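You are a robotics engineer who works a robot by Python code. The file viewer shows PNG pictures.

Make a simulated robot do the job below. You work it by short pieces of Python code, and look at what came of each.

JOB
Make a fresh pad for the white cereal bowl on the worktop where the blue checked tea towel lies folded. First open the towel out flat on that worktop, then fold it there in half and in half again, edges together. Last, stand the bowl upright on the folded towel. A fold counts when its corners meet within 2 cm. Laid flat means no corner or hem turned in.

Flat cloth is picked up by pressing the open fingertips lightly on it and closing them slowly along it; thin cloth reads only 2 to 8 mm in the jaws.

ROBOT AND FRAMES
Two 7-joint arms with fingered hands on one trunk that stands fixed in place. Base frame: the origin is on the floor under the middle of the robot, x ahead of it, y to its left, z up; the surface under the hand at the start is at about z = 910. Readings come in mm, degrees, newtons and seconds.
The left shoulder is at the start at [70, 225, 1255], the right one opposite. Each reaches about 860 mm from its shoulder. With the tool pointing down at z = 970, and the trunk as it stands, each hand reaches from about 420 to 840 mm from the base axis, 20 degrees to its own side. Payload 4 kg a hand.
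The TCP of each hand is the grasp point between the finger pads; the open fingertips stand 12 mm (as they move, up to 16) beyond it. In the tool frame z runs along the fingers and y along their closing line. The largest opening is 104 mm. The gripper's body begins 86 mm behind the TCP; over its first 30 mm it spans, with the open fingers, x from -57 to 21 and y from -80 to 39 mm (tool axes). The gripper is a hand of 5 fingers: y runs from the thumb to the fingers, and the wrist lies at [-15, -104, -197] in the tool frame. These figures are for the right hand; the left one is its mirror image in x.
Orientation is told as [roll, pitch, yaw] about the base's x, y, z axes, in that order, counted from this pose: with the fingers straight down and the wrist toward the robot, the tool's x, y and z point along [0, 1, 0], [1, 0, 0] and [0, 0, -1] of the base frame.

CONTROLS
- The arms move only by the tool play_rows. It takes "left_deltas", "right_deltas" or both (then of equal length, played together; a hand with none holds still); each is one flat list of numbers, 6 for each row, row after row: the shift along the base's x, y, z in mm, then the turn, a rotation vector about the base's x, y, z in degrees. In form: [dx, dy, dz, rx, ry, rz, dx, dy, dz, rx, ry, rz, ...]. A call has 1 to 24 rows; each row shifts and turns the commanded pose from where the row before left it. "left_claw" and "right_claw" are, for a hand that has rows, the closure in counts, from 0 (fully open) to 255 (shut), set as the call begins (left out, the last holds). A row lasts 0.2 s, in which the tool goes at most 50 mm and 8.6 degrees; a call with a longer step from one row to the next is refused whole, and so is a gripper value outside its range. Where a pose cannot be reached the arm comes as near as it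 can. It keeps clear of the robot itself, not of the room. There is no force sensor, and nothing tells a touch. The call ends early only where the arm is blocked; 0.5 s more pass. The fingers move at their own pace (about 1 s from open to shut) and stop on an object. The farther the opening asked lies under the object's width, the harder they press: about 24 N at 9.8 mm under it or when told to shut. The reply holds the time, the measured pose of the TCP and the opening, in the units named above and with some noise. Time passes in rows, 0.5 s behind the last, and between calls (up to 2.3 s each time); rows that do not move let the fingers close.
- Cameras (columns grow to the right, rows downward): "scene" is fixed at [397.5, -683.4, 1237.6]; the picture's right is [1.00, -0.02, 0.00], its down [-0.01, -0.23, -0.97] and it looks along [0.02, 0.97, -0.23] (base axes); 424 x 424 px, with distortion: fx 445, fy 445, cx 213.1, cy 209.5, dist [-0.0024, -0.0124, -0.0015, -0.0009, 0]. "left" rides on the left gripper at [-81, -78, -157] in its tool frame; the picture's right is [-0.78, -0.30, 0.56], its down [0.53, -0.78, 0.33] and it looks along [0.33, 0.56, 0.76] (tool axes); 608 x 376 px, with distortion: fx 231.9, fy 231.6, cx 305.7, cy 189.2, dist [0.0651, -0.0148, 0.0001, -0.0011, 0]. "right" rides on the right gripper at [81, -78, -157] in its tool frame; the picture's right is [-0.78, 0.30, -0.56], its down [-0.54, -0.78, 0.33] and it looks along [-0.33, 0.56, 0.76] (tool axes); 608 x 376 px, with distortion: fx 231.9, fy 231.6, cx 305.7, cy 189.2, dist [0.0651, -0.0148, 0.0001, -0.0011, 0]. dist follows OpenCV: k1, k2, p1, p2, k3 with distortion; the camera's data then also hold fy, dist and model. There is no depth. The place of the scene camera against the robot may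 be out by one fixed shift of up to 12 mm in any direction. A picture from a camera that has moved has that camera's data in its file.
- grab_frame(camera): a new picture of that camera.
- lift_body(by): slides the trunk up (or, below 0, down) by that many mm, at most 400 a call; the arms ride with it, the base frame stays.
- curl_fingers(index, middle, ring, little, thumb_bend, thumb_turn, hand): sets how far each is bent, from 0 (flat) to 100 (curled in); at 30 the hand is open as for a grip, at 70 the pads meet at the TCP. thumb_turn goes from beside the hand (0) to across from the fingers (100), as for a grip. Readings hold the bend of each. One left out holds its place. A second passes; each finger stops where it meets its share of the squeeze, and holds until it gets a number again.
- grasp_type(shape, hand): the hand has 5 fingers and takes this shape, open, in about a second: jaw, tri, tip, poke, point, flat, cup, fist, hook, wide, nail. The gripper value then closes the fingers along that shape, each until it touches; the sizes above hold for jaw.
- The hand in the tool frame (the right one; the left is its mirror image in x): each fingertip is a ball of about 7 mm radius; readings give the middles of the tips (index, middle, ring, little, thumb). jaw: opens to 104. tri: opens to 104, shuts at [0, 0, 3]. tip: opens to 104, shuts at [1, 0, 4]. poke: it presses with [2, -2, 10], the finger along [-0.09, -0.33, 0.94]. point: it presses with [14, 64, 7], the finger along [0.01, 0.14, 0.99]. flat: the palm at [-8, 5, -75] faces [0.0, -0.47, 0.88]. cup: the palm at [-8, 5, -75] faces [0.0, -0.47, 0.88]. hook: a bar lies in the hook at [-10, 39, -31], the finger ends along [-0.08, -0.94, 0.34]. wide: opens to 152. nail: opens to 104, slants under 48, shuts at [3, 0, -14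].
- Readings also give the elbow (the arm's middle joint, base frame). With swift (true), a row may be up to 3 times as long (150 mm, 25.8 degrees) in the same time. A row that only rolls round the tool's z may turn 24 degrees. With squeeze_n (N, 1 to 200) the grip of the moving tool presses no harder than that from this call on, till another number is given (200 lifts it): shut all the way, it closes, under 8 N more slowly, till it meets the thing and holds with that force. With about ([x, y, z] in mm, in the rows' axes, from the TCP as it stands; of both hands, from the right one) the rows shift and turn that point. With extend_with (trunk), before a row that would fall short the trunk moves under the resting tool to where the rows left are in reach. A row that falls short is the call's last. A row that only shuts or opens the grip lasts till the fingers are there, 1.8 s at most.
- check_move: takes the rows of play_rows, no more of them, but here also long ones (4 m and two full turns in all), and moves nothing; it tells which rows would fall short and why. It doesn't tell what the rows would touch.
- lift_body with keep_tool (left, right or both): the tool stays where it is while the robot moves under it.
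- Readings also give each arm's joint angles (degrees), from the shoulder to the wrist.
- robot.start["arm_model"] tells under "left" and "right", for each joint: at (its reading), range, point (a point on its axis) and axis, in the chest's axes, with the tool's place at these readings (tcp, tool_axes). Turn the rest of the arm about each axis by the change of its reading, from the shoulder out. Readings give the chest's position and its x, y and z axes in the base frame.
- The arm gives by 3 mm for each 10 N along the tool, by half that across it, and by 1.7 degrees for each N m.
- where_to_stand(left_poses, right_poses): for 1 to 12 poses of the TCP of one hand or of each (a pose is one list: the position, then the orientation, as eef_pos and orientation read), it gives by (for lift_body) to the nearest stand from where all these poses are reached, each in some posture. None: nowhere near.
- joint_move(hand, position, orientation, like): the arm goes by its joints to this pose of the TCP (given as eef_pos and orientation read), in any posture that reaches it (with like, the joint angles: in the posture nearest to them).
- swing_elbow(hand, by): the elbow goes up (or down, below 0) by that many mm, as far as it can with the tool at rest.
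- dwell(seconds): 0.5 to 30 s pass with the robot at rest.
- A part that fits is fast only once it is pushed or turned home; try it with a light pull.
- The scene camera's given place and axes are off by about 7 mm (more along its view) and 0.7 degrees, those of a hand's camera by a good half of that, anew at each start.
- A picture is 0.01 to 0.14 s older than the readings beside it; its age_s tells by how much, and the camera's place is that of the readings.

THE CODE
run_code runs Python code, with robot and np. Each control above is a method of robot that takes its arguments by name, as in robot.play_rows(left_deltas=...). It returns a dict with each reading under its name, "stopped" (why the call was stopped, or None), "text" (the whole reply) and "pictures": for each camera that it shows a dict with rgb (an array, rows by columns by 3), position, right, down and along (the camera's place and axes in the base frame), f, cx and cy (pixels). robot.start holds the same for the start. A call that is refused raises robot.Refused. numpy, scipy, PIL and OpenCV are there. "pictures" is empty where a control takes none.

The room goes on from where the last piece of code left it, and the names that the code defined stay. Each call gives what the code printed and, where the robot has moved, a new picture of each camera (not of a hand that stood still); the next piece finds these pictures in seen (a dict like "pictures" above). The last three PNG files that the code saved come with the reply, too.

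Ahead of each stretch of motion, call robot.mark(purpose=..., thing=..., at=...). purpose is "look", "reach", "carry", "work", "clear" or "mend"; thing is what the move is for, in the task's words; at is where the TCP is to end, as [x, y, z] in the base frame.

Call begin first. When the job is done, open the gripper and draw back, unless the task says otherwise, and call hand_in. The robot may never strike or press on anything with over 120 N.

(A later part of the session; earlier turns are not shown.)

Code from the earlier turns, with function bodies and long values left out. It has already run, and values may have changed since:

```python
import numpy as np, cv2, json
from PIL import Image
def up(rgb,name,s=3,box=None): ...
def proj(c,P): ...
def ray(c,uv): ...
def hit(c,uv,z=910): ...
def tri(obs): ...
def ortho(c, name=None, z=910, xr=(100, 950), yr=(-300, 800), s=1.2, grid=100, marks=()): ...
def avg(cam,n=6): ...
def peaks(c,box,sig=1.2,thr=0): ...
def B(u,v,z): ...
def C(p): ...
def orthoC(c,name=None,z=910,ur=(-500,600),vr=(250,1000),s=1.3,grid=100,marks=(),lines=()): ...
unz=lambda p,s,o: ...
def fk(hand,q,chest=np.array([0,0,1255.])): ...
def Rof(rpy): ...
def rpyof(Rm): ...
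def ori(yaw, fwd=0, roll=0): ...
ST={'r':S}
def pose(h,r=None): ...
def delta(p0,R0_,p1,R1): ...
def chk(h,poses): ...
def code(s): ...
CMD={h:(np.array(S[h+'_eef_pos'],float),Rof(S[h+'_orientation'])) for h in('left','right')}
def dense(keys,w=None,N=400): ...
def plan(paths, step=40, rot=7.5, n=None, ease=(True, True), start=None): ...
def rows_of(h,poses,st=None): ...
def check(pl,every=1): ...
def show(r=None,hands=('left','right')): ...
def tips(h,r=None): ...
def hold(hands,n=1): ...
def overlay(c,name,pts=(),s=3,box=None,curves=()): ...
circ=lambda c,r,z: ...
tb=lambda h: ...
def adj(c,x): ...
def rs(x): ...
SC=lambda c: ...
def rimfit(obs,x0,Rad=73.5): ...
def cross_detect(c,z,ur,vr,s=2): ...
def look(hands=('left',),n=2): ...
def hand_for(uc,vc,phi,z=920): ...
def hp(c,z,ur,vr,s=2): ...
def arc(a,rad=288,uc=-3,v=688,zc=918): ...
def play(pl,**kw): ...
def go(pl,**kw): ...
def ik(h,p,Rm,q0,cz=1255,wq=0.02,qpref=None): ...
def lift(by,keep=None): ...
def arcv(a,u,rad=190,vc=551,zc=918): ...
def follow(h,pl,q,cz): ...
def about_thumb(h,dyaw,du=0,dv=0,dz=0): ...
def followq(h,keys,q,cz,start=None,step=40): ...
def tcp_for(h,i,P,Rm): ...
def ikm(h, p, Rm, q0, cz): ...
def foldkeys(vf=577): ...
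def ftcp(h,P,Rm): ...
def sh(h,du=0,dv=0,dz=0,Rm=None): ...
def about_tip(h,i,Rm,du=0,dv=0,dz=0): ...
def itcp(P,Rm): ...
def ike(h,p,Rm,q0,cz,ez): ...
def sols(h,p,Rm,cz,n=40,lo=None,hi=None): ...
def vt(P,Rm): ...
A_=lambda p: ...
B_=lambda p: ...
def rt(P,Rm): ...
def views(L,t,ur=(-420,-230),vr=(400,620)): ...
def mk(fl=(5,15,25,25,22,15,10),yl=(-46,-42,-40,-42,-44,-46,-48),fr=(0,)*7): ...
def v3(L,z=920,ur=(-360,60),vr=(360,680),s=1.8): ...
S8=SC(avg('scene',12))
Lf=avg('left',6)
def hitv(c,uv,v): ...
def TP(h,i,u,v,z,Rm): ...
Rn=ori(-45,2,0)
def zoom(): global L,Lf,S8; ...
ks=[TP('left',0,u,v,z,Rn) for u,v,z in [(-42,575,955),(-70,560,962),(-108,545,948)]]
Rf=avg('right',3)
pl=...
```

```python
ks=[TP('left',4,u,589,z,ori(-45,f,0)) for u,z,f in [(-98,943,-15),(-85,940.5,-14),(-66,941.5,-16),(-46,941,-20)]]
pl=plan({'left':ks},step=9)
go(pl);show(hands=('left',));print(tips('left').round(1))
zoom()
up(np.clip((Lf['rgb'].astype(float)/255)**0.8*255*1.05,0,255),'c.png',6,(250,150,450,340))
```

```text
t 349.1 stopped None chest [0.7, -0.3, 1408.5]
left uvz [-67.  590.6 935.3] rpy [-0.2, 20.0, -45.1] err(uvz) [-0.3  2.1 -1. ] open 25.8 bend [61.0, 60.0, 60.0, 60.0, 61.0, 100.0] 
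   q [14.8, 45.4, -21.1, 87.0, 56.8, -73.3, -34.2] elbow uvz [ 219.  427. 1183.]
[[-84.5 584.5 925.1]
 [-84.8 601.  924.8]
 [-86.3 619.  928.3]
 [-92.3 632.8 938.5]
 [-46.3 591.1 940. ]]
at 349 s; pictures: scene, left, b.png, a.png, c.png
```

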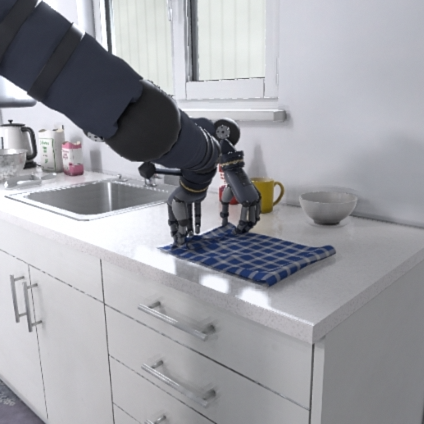

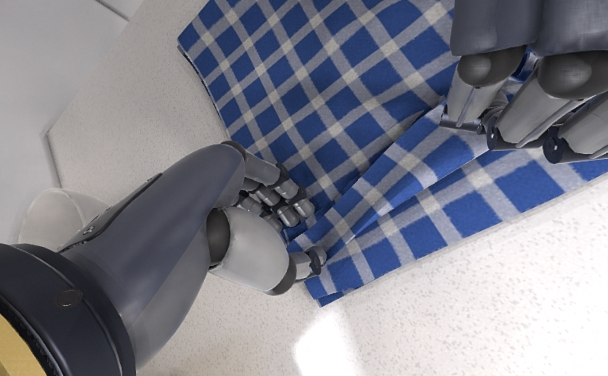

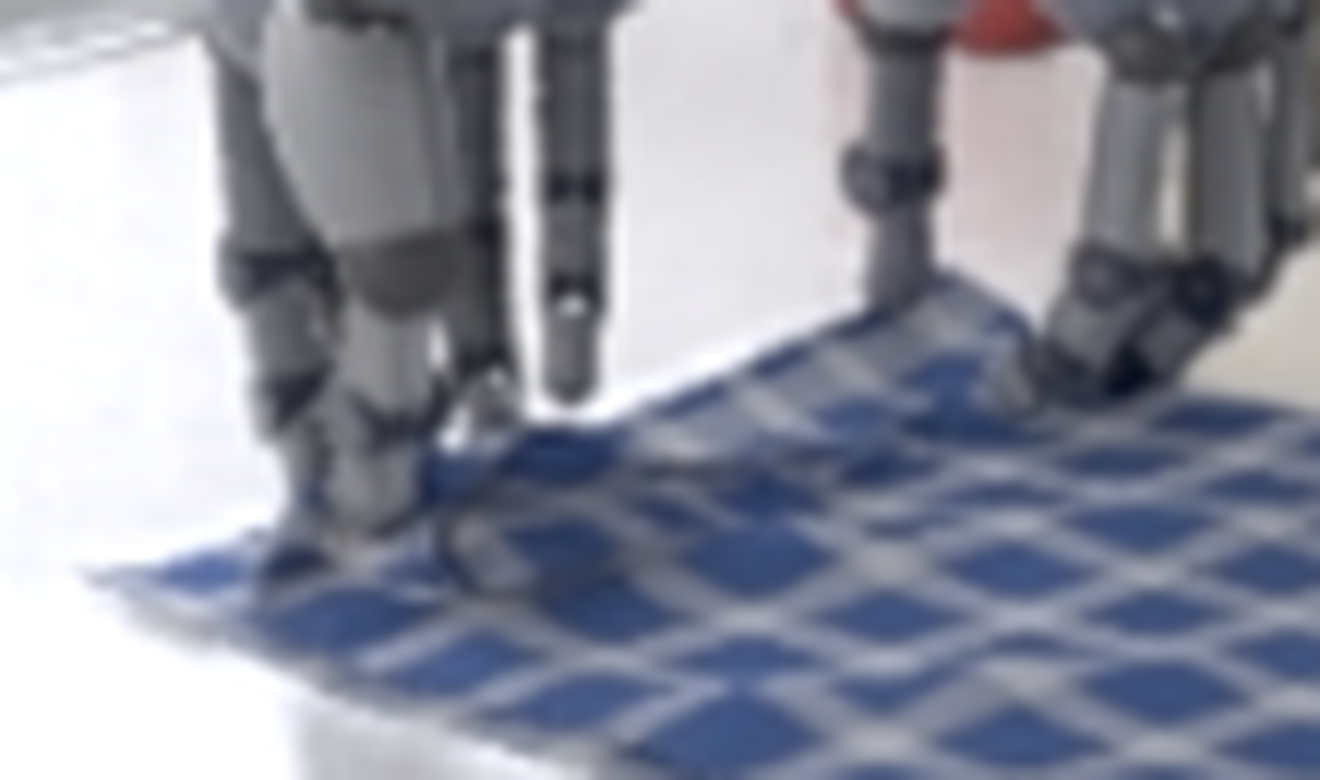

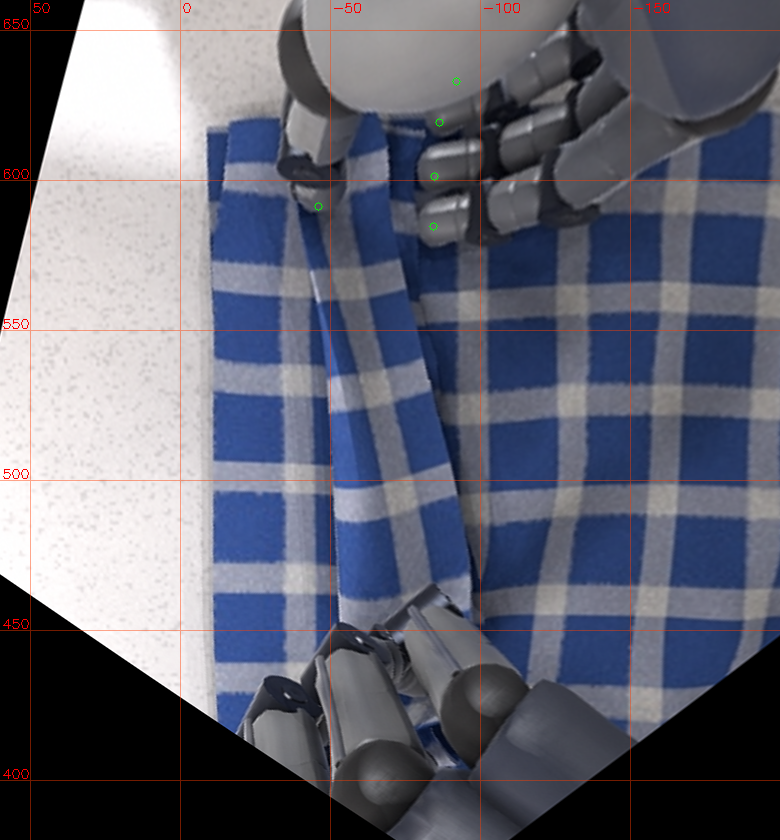

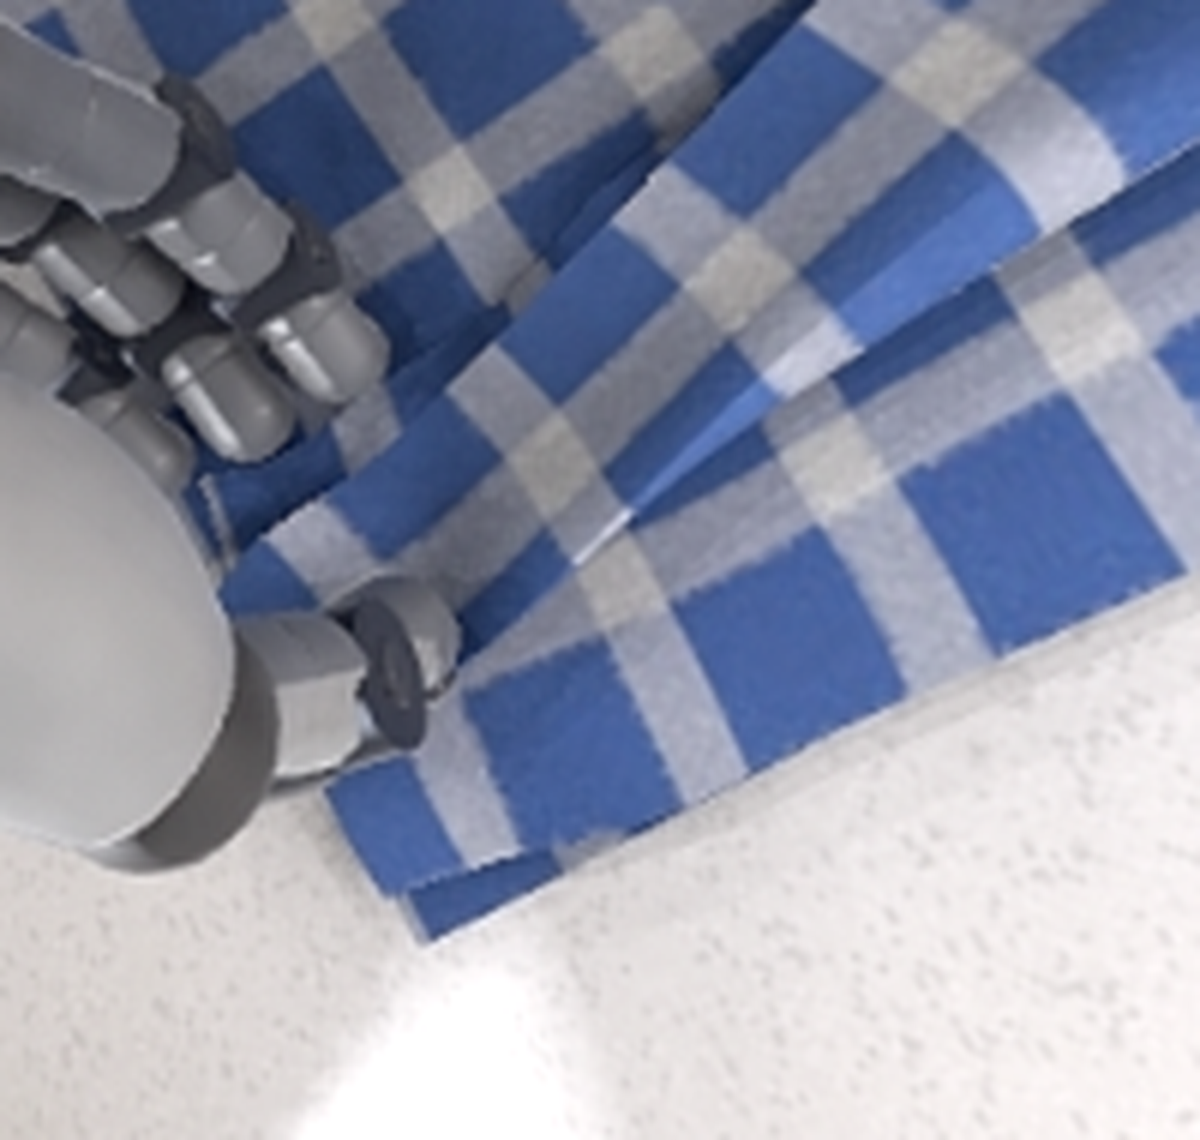

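```python
ks=[TP('left',0,u,582.5,z,ori(-45,f,0)) for u,z,f in [(-79,930,-21),(-66,932.5,-22),(-48,932,-22),(-30,929,-22),(-14,927.5,-22)]]
pl=plan({'left':ks},step=9)
go(pl);show(hands=('left',));print(tips('left').round(1))
zoom()
up(np.clip((Lf['rgb'].astype(float)/255)**0.8*255*1.05,0,255),'c.png',5,(220,90,480,300))
```

```text
t 351.4 stopped None chest [0.8, -0.5, 1408.5]
left uvz [  3.9 587.7 939. ] rpy [-0.2, 21.9, -45.1] err(uvz) [ 0.8 -0.8  0.7] open 24.7 bend [59.0, 60.0, 60.0, 60.0, 61.0, 100.0] 
   q [4.2, 53.6, -15.5, 91.8, 62.3, -70.6, -36.5] elbow uvz [ 273.  416. 1211.]
[[-13.  581.7 926.7]
 [-13.5 598.1 927.9]
 [-15.2 616.1 931.4]
 [-21.5 629.9 941.4]
 [ 24.5 588.2 944.4]]
at 351 s; pictures: scene, left, b.png, a.png, c.png
```

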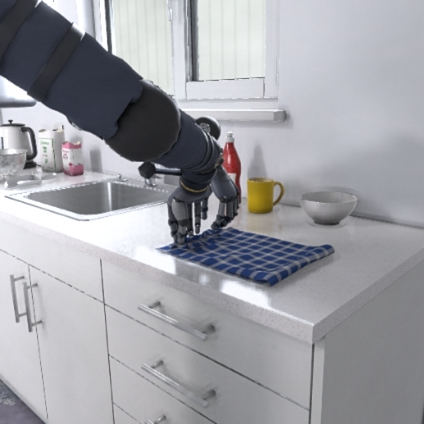

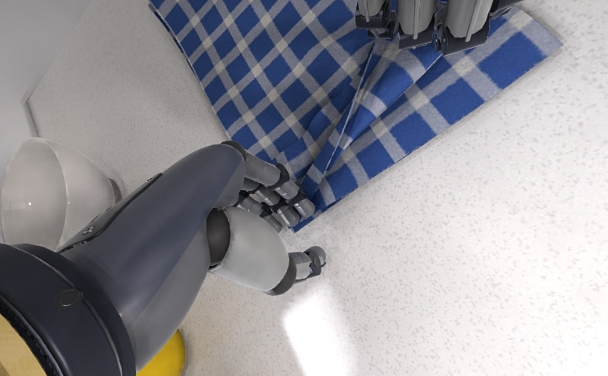

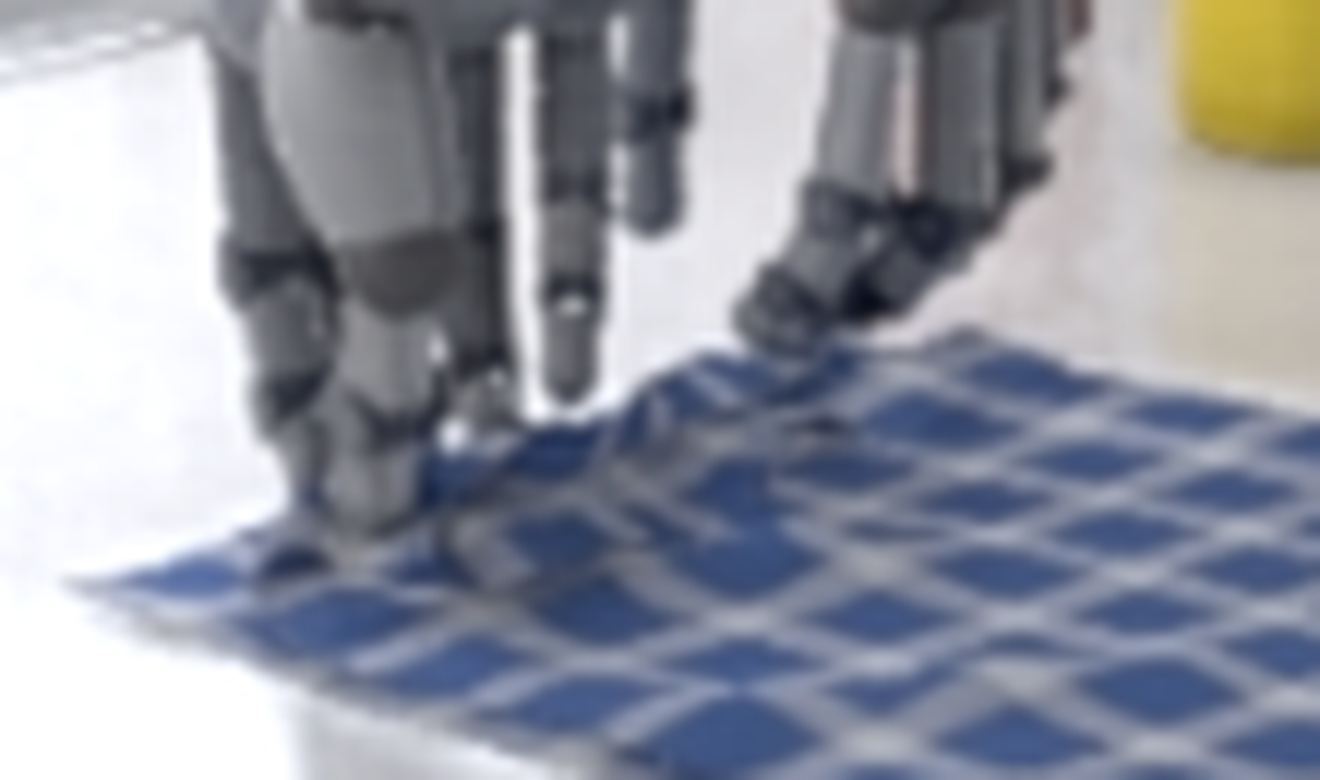

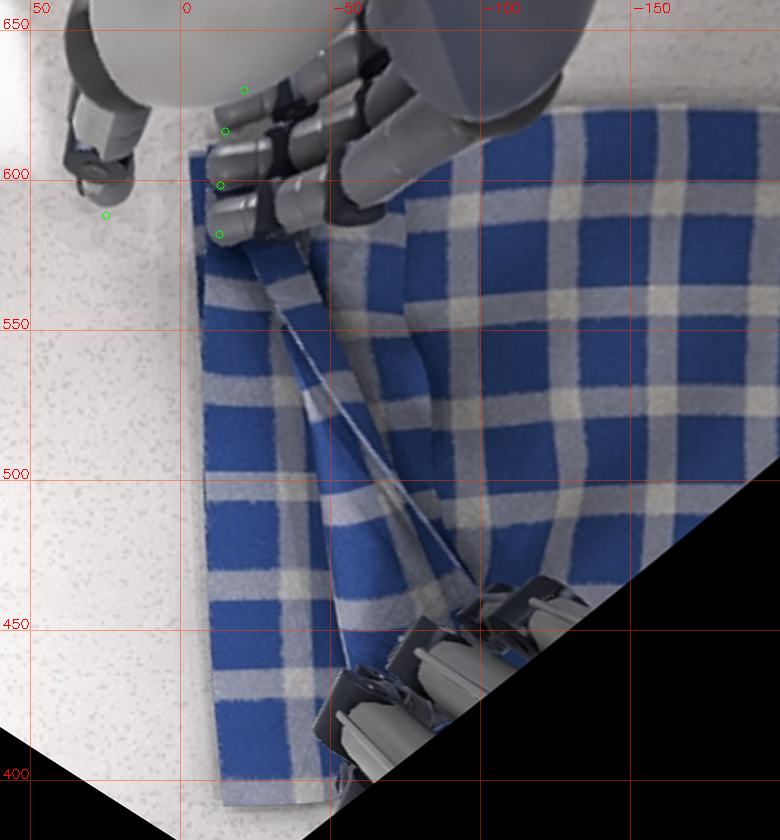

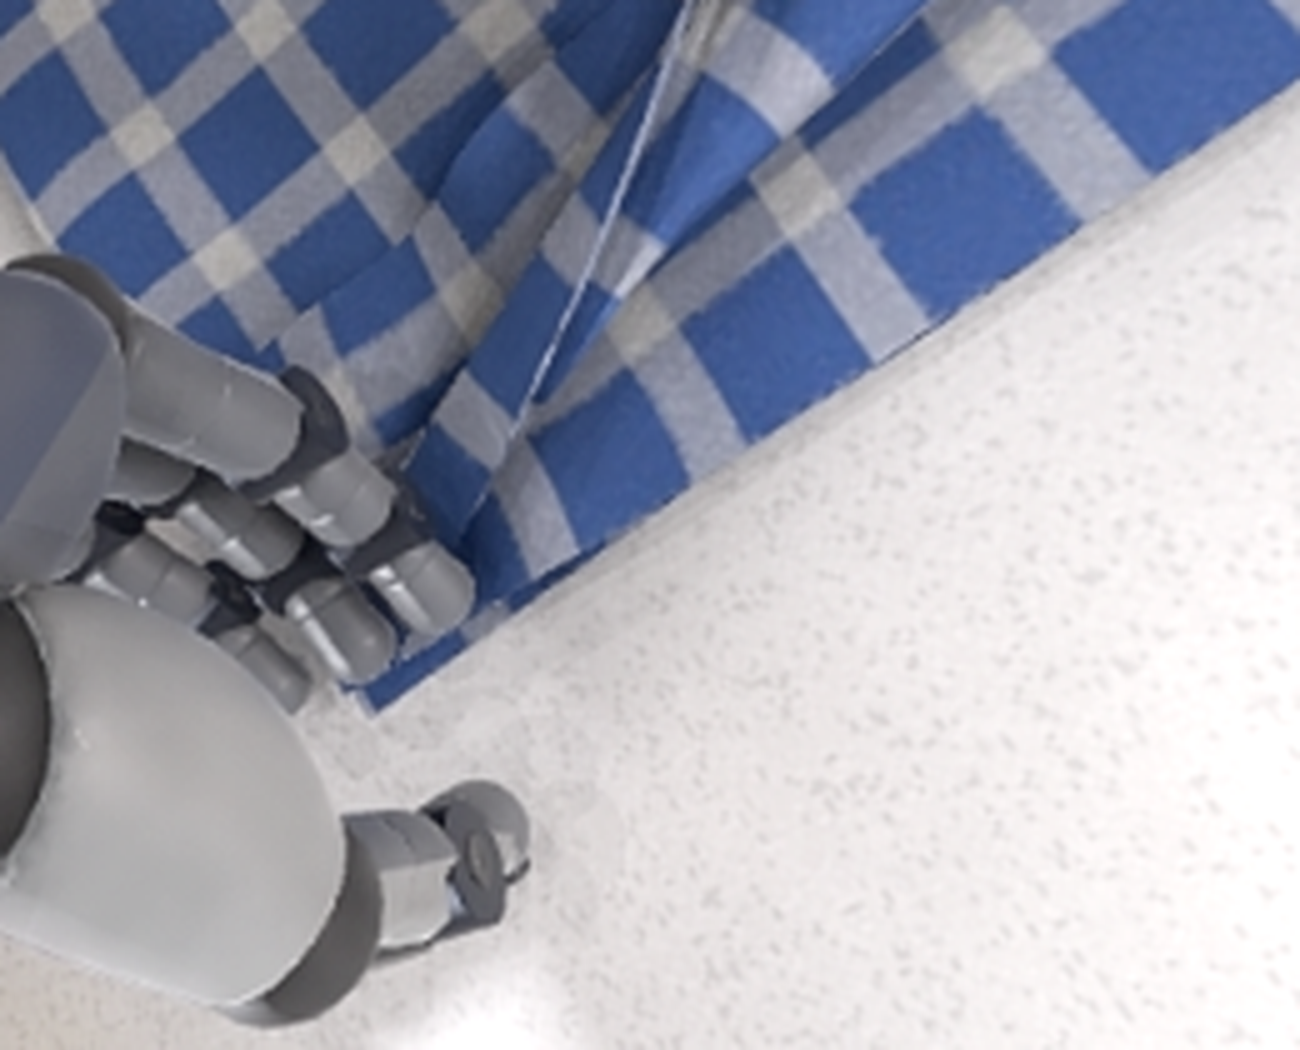

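```python
pl=plan({'right':[(B(-66,420,944),ori(110,0,0))]},n=3)
play(pl,right_claw=150)
show();print(tips('right').round(1))
zoom()
Rf=avg('right',3);up(Rf['rgb'],'c.png',6,(230,150,410,330))
```

```text
t 353.0 stopped None chest [0.9, -0.2, 1408.5]
left uvz [  3.7 587.8 938.8] rpy [-0.2, 21.9, -45.1] err(uvz) [ 0.6 -0.7  0.5] open 24.6 bend [59.0, 60.0, 60.0, 60.0, 61.0, 100.0] 
   q [4.3, 53.6, -15.5, 91.8, 62.3, -70.6, -36.5] elbow uvz [ 268.  418. 1211.]
right uvz [-66.8 420.1 944.2] rpy [0.1, 0.1, 109.7] err(uvz) [-0.8  0.1  0.2] open 43.5 bend [54.0, 53.0, 54.0, 54.0, 53.0, 100.0] 
   q [52.3, -12.0, -92.8, 63.0, 78.1, -48.4, -41.4] elbow uvz [-323.  133. 1212.]
[[-39.4 426.5 939.6]
 [-45.5 443.5 939.8]
 [-52.5 457.2 943.6]
 [-57.4 472.8 956.1]
 [-94.4 408.  941.1]]
at 353 s; pictures: scene, right, b.png, a.png, c.png
```

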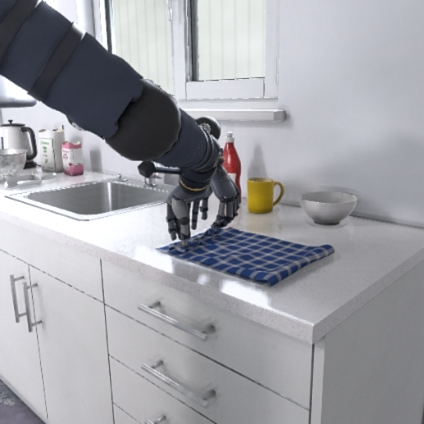

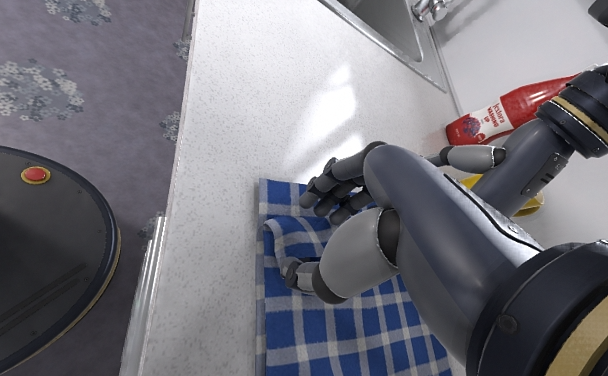

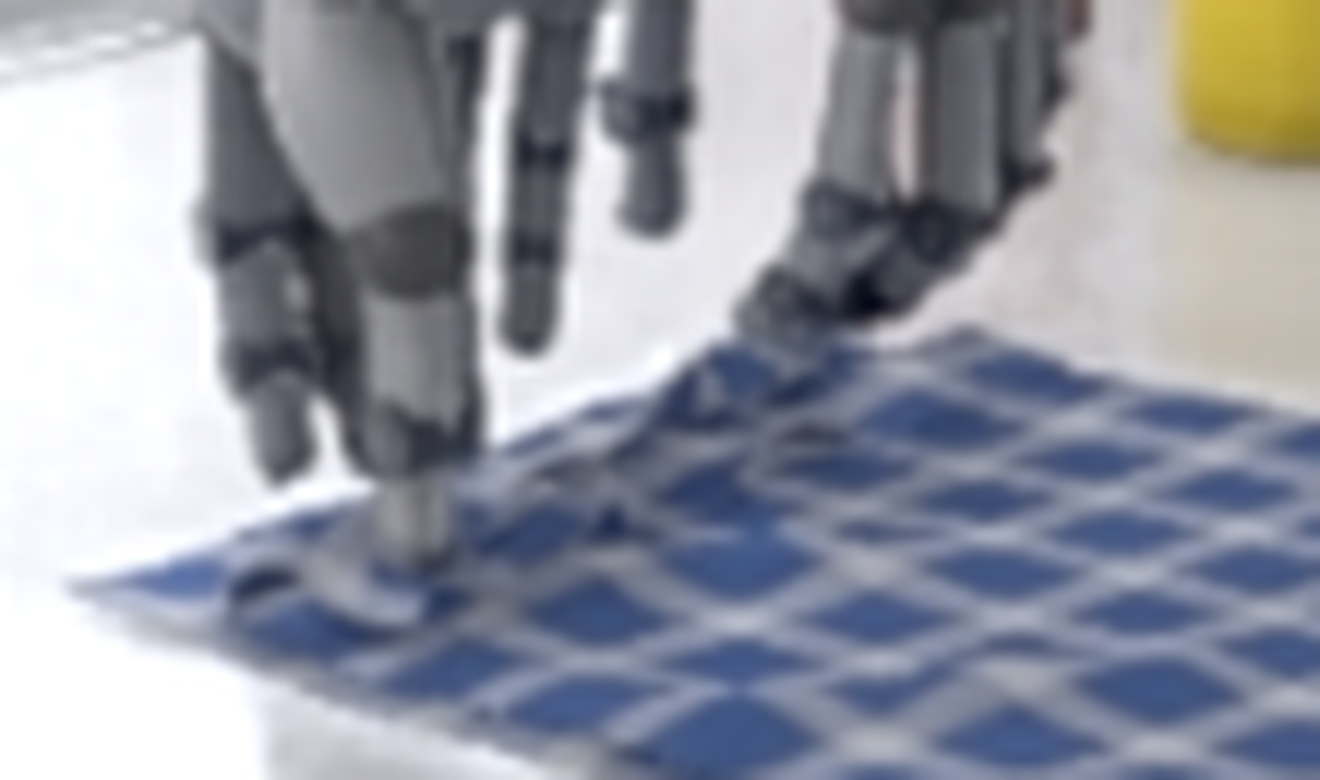

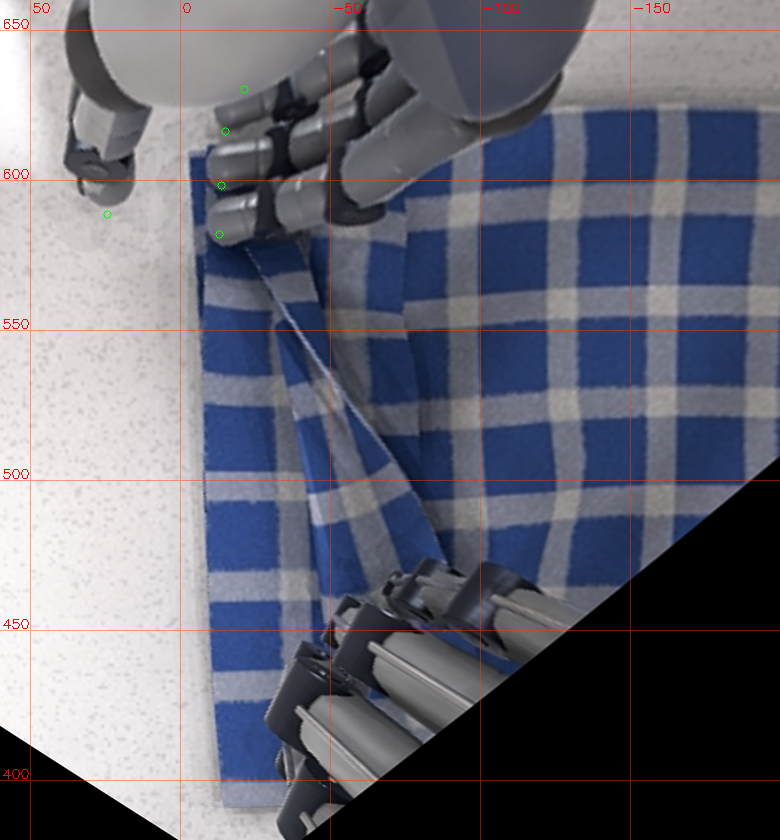

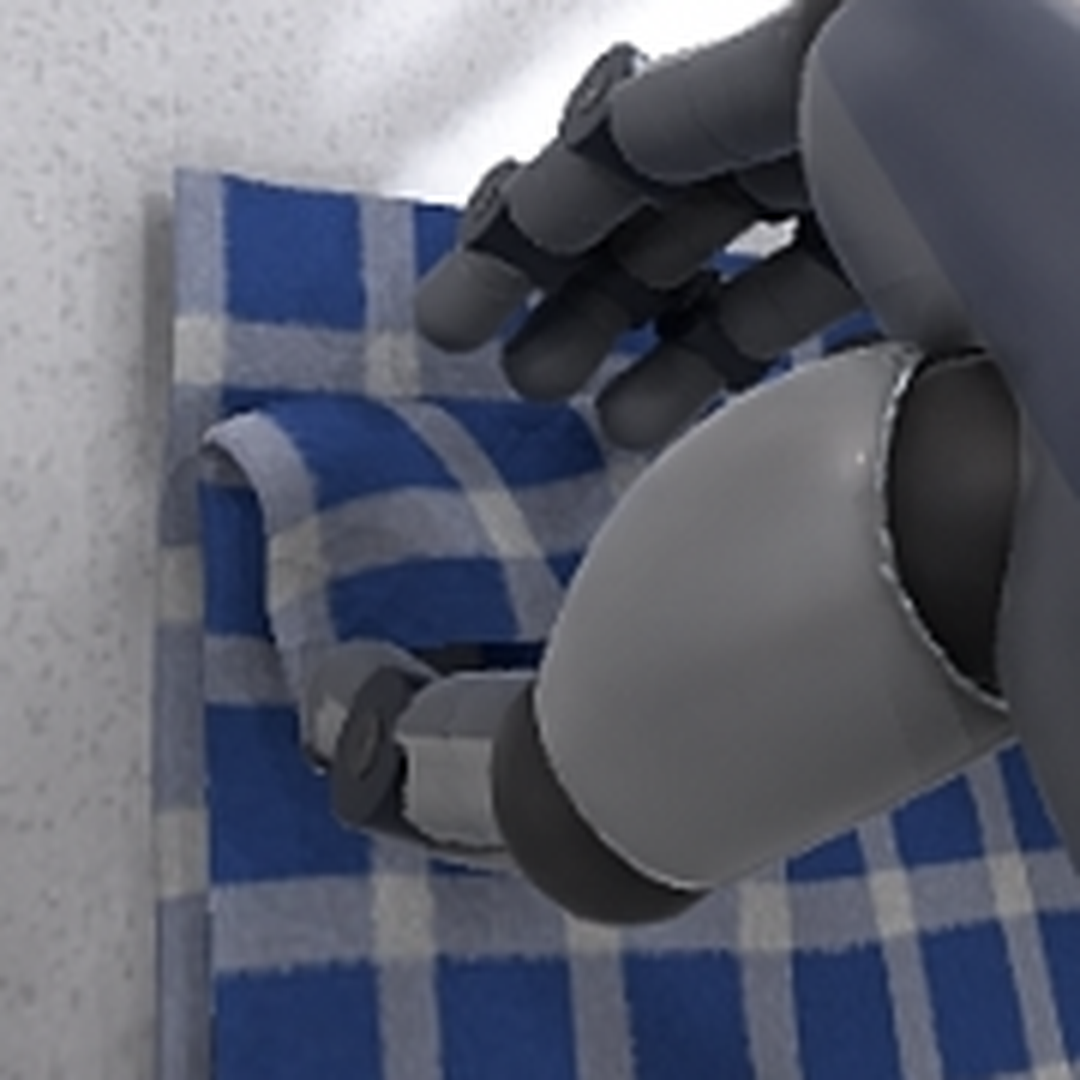

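```python
kl=[(B(6,586,968),ori(-45,-17,0)),(B(3,515,985),ori(-45,-10,0)),(B(-4,413,950),ori(-45,-6,0))]
kr=[(B(-78,420,982),ori(110,0,0)),(B(-200,422,990),ori(115,0,0)),(B(-295,422,952),ori(120,0,0))]
r=ST['r'];cz=r['chest position'][2]
for h,k in (('left',kl),('right',kr)):
    Q,e,m=followq(h,k,np.array(r[h+'_joint angles']),cz);print(h,e,m,Q[-1].round(0))
robot.mark(purpose='work',thing='tea towel, evening the near side of the second fold',at=[float(x) for x in B(-295,422,928)])
pl=plan({'left':kl,'right':kr},step=30)
go(pl,right_claw=232);show();print(tips('left').round(1));print(tips('right').round(1))
zoom()
Rf=avg('right',3)
a=orthoC(Lf,None,z=920,ur=(-200,40),vr=(360,660),s=3,grid=50,marks=[tuple(x[:2]) for x in tips('left')])
b=orthoC(Rf,None,z=922,ur=(-360,-80),vr=(360,660),s=3,grid=50,marks=[tuple(x[:2]) for x in tips('right')])
Image.fromarray(np.hstack([a,b])).save('a.png')
up(np.clip((S8['rgb'].astype(float)/255)**0.7*255*1.05,0,255),'b.png',7,(150,190,345,300))
```

```text
left 0.003717828938345752 19.826626302244946 [-34.  47.   2. 124.  53. -54. -27.]
right 0.00621856784503391 13.22934837688379 [ 59.  -2. -79.  42.  98. -69. -87.]
t 355.6 stopped None chest [0.7, -0.7, 1408.3]
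left uvz [ -3.9 413.3 949.1] rpy [-0.2, 5.9, -45.0] err(uvz) [ 0.1  0.3 -0.9] open 24.6 bend [59.0, 60.0, 60.0, 60.0, 61.0, 100.0] 
   q [-34.8, 49.9, 1.0, 124.2, 53.2, -51.6, -25.1] elbow uvz [ 361.  314. 1222.]
right uvz [-295.3  423.   950.1] rpy [-0.2, 0.0, 119.9] err(uvz) [-0.3  1.  -1.9] open 9.2 bend [66.0, 66.0, 66.0, 67.0, 67.0, 100.0] 
   q [58.4, -2.1, -78.6, 42.6, 97.9, -68.5, -86.8] elbow uvz [-385.  113. 1239.]
[[-23.6 407.4 942. ]
 [-23.7 423.8 943.2]
 [-24.3 441.8 947. ]
 [-27.6 455.5 958.4]
 [ 17.4 413.8 948.6]]
[[-281.6  420.6  946.4]
 [-286.   437.1  946.8]
 [-290.9  452.5  949. ]
 [-292.   467.6  961.9]
 [-308.5  419.1  946.5]]
at 356 s; pictures: scene, right, left, c.png, a.png, b.png
```

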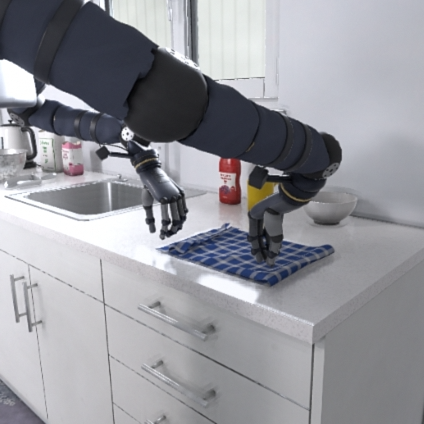

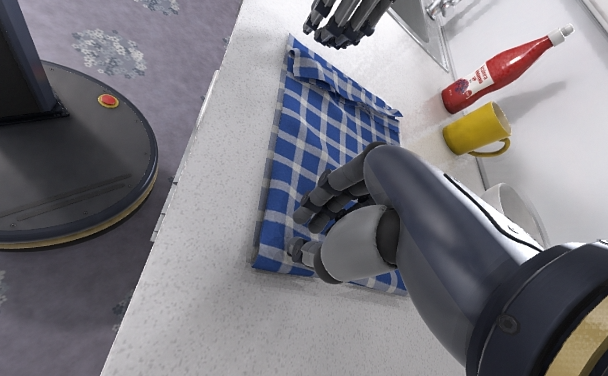

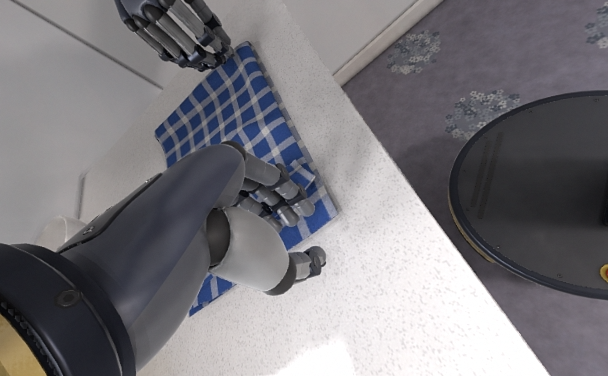

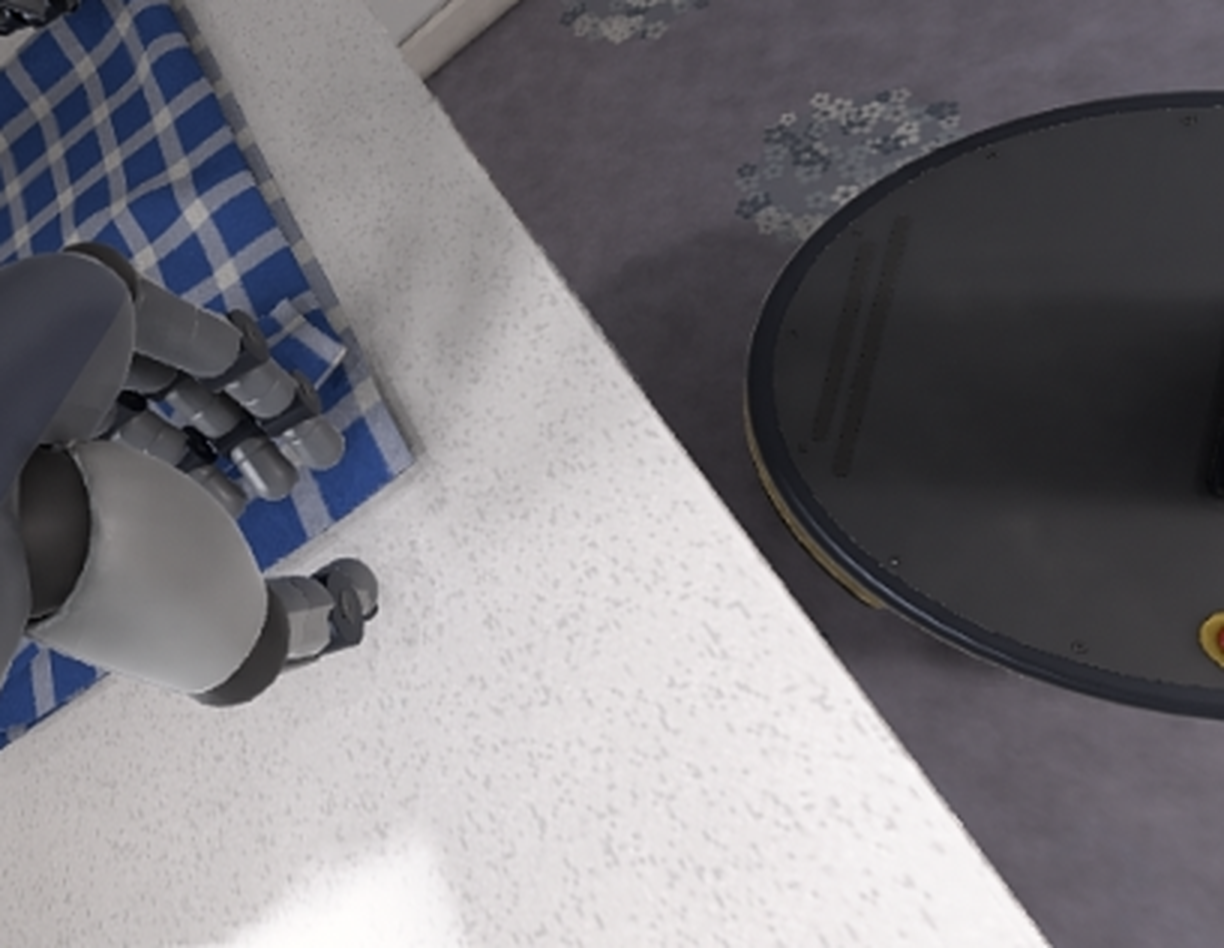

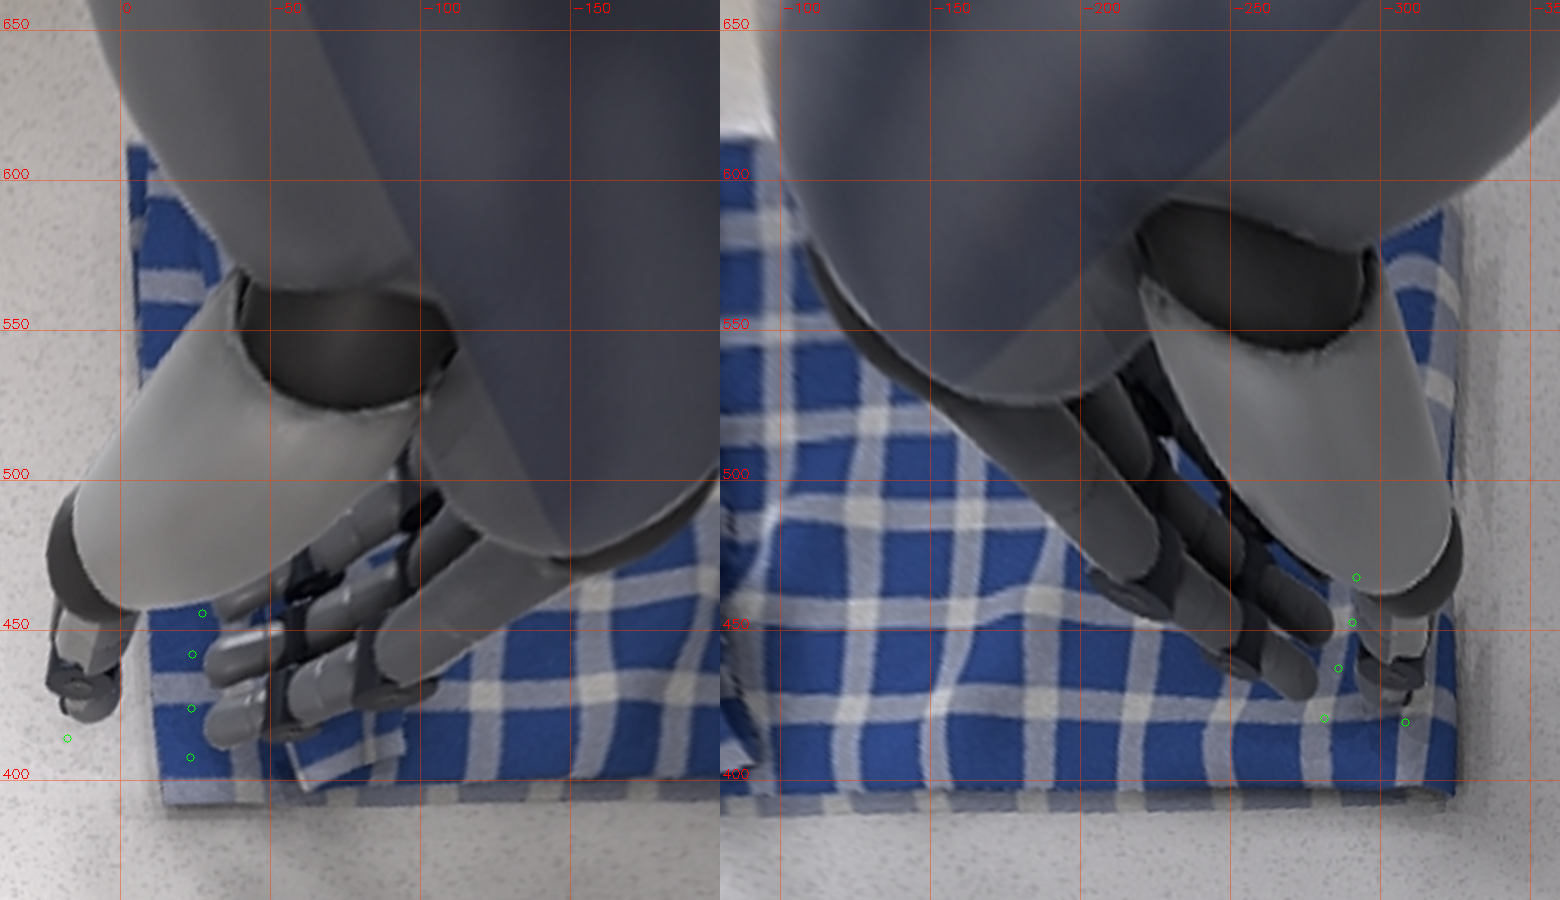

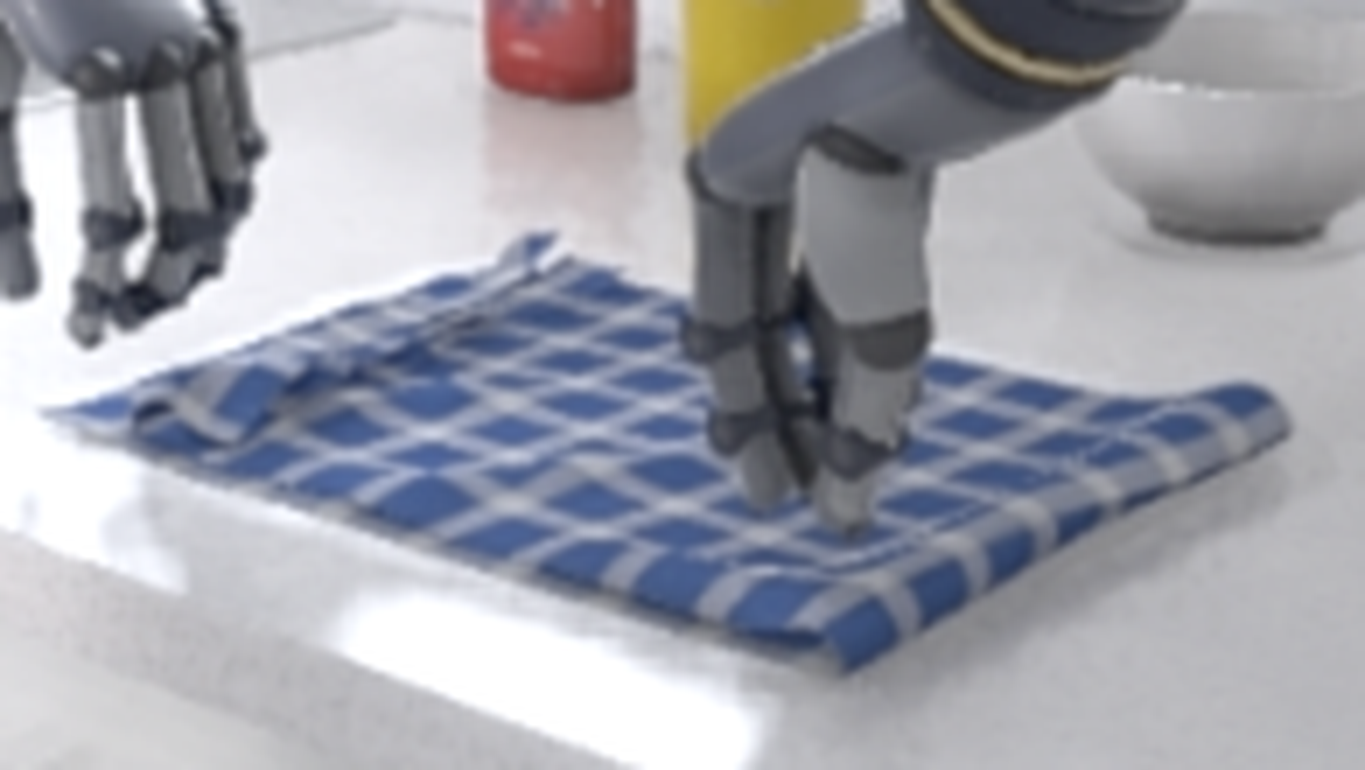

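```python
def feel(hs,thr=1.5,dz=-1.3,n=4):
    for i in range(n):
        e={h:(pose(h)[0]-CMD[h][0])[2] for h in hs}
        print({h:(round(v,1),tips(h)[[0,1,4],2].round(1)) for h,v in e.items()})
        todo=[h for h in hs if e[h]<thr]
        if not todo: break
        play(plan({h:[sh(h,0,0,dz)] for h in todo},n=1))
pl=plan({'left':[(B(-6,411,935),ori(-45,-4,0)),(B(-6,411,923),ori(-45,-3,0))],'right':[(B(-283,419,940),ori(120,0,0)),(B(-281,418,926),ori(120,0,0))]},step=10)
play(pl);feel(('left','right'))
show()
def near():
    global Rf
    zoom();Rf=avg('right',3)
    a=orthoC(Lf,None,z=920,ur=(-200,40),vr=(360,560),s=3,grid=50,marks=[tuple(x[:2]) for x in tips('left')])
    b=orthoC(Rf,None,z=920,ur=(-360,-40),vr=(360,560),s=3,grid=50,marks=[tuple(x[:2]) for x in tips('right')])
    Image.fromarray(np.hstack([a,b])).save('a.png')
    up(np.clip((S8['rgb'].astype(float)/255)**0.7*255*1.05,0,255),'b.png',7,(150,190,345,300))
near()
```

```text
{'left': (np.float64(2.1), array([920.2, 920.4, 923.4])), 'right': (np.float64(0.4), array([922.7, 922.7, 922.8]))}
{'left': (np.float64(2.2), array([920.3, 920.5, 923.5])), 'right': (np.float64(1.7), array([922.7, 922.7, 924.3]))}
t 358.2 stopped None chest [0.5, -0.1, 1409.6]
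left uvz [ -7.2 412.4 925.2] rpy [0.2, 2.7, -45.0] err(uvz) [-1.2  1.4  2.2] open 25.4 bend [61.0, 60.0, 60.0, 60.0, 61.0, 100.0] 
   q [-34.5, 47.8, -1.5, 119.4, 54.9, -45.4, -30.8] elbow uvz [ 360.  302. 1214.]
right uvz [-280.3  416.6  926.4] rpy [-0.2, 0.1, 119.8] err(uvz) [ 0.7 -1.4  1.7] open 11.4 bend [66.0, 66.0, 66.0, 67.0, 65.0, 100.0] 
   q [57.6, -3.0, -84.6, 41.1, 102.2, -64.0, -88.4] elbow uvz [-377.  113. 1235.]
at 358 s; pictures: scene, right, left, c.png, a.png, b.png
```

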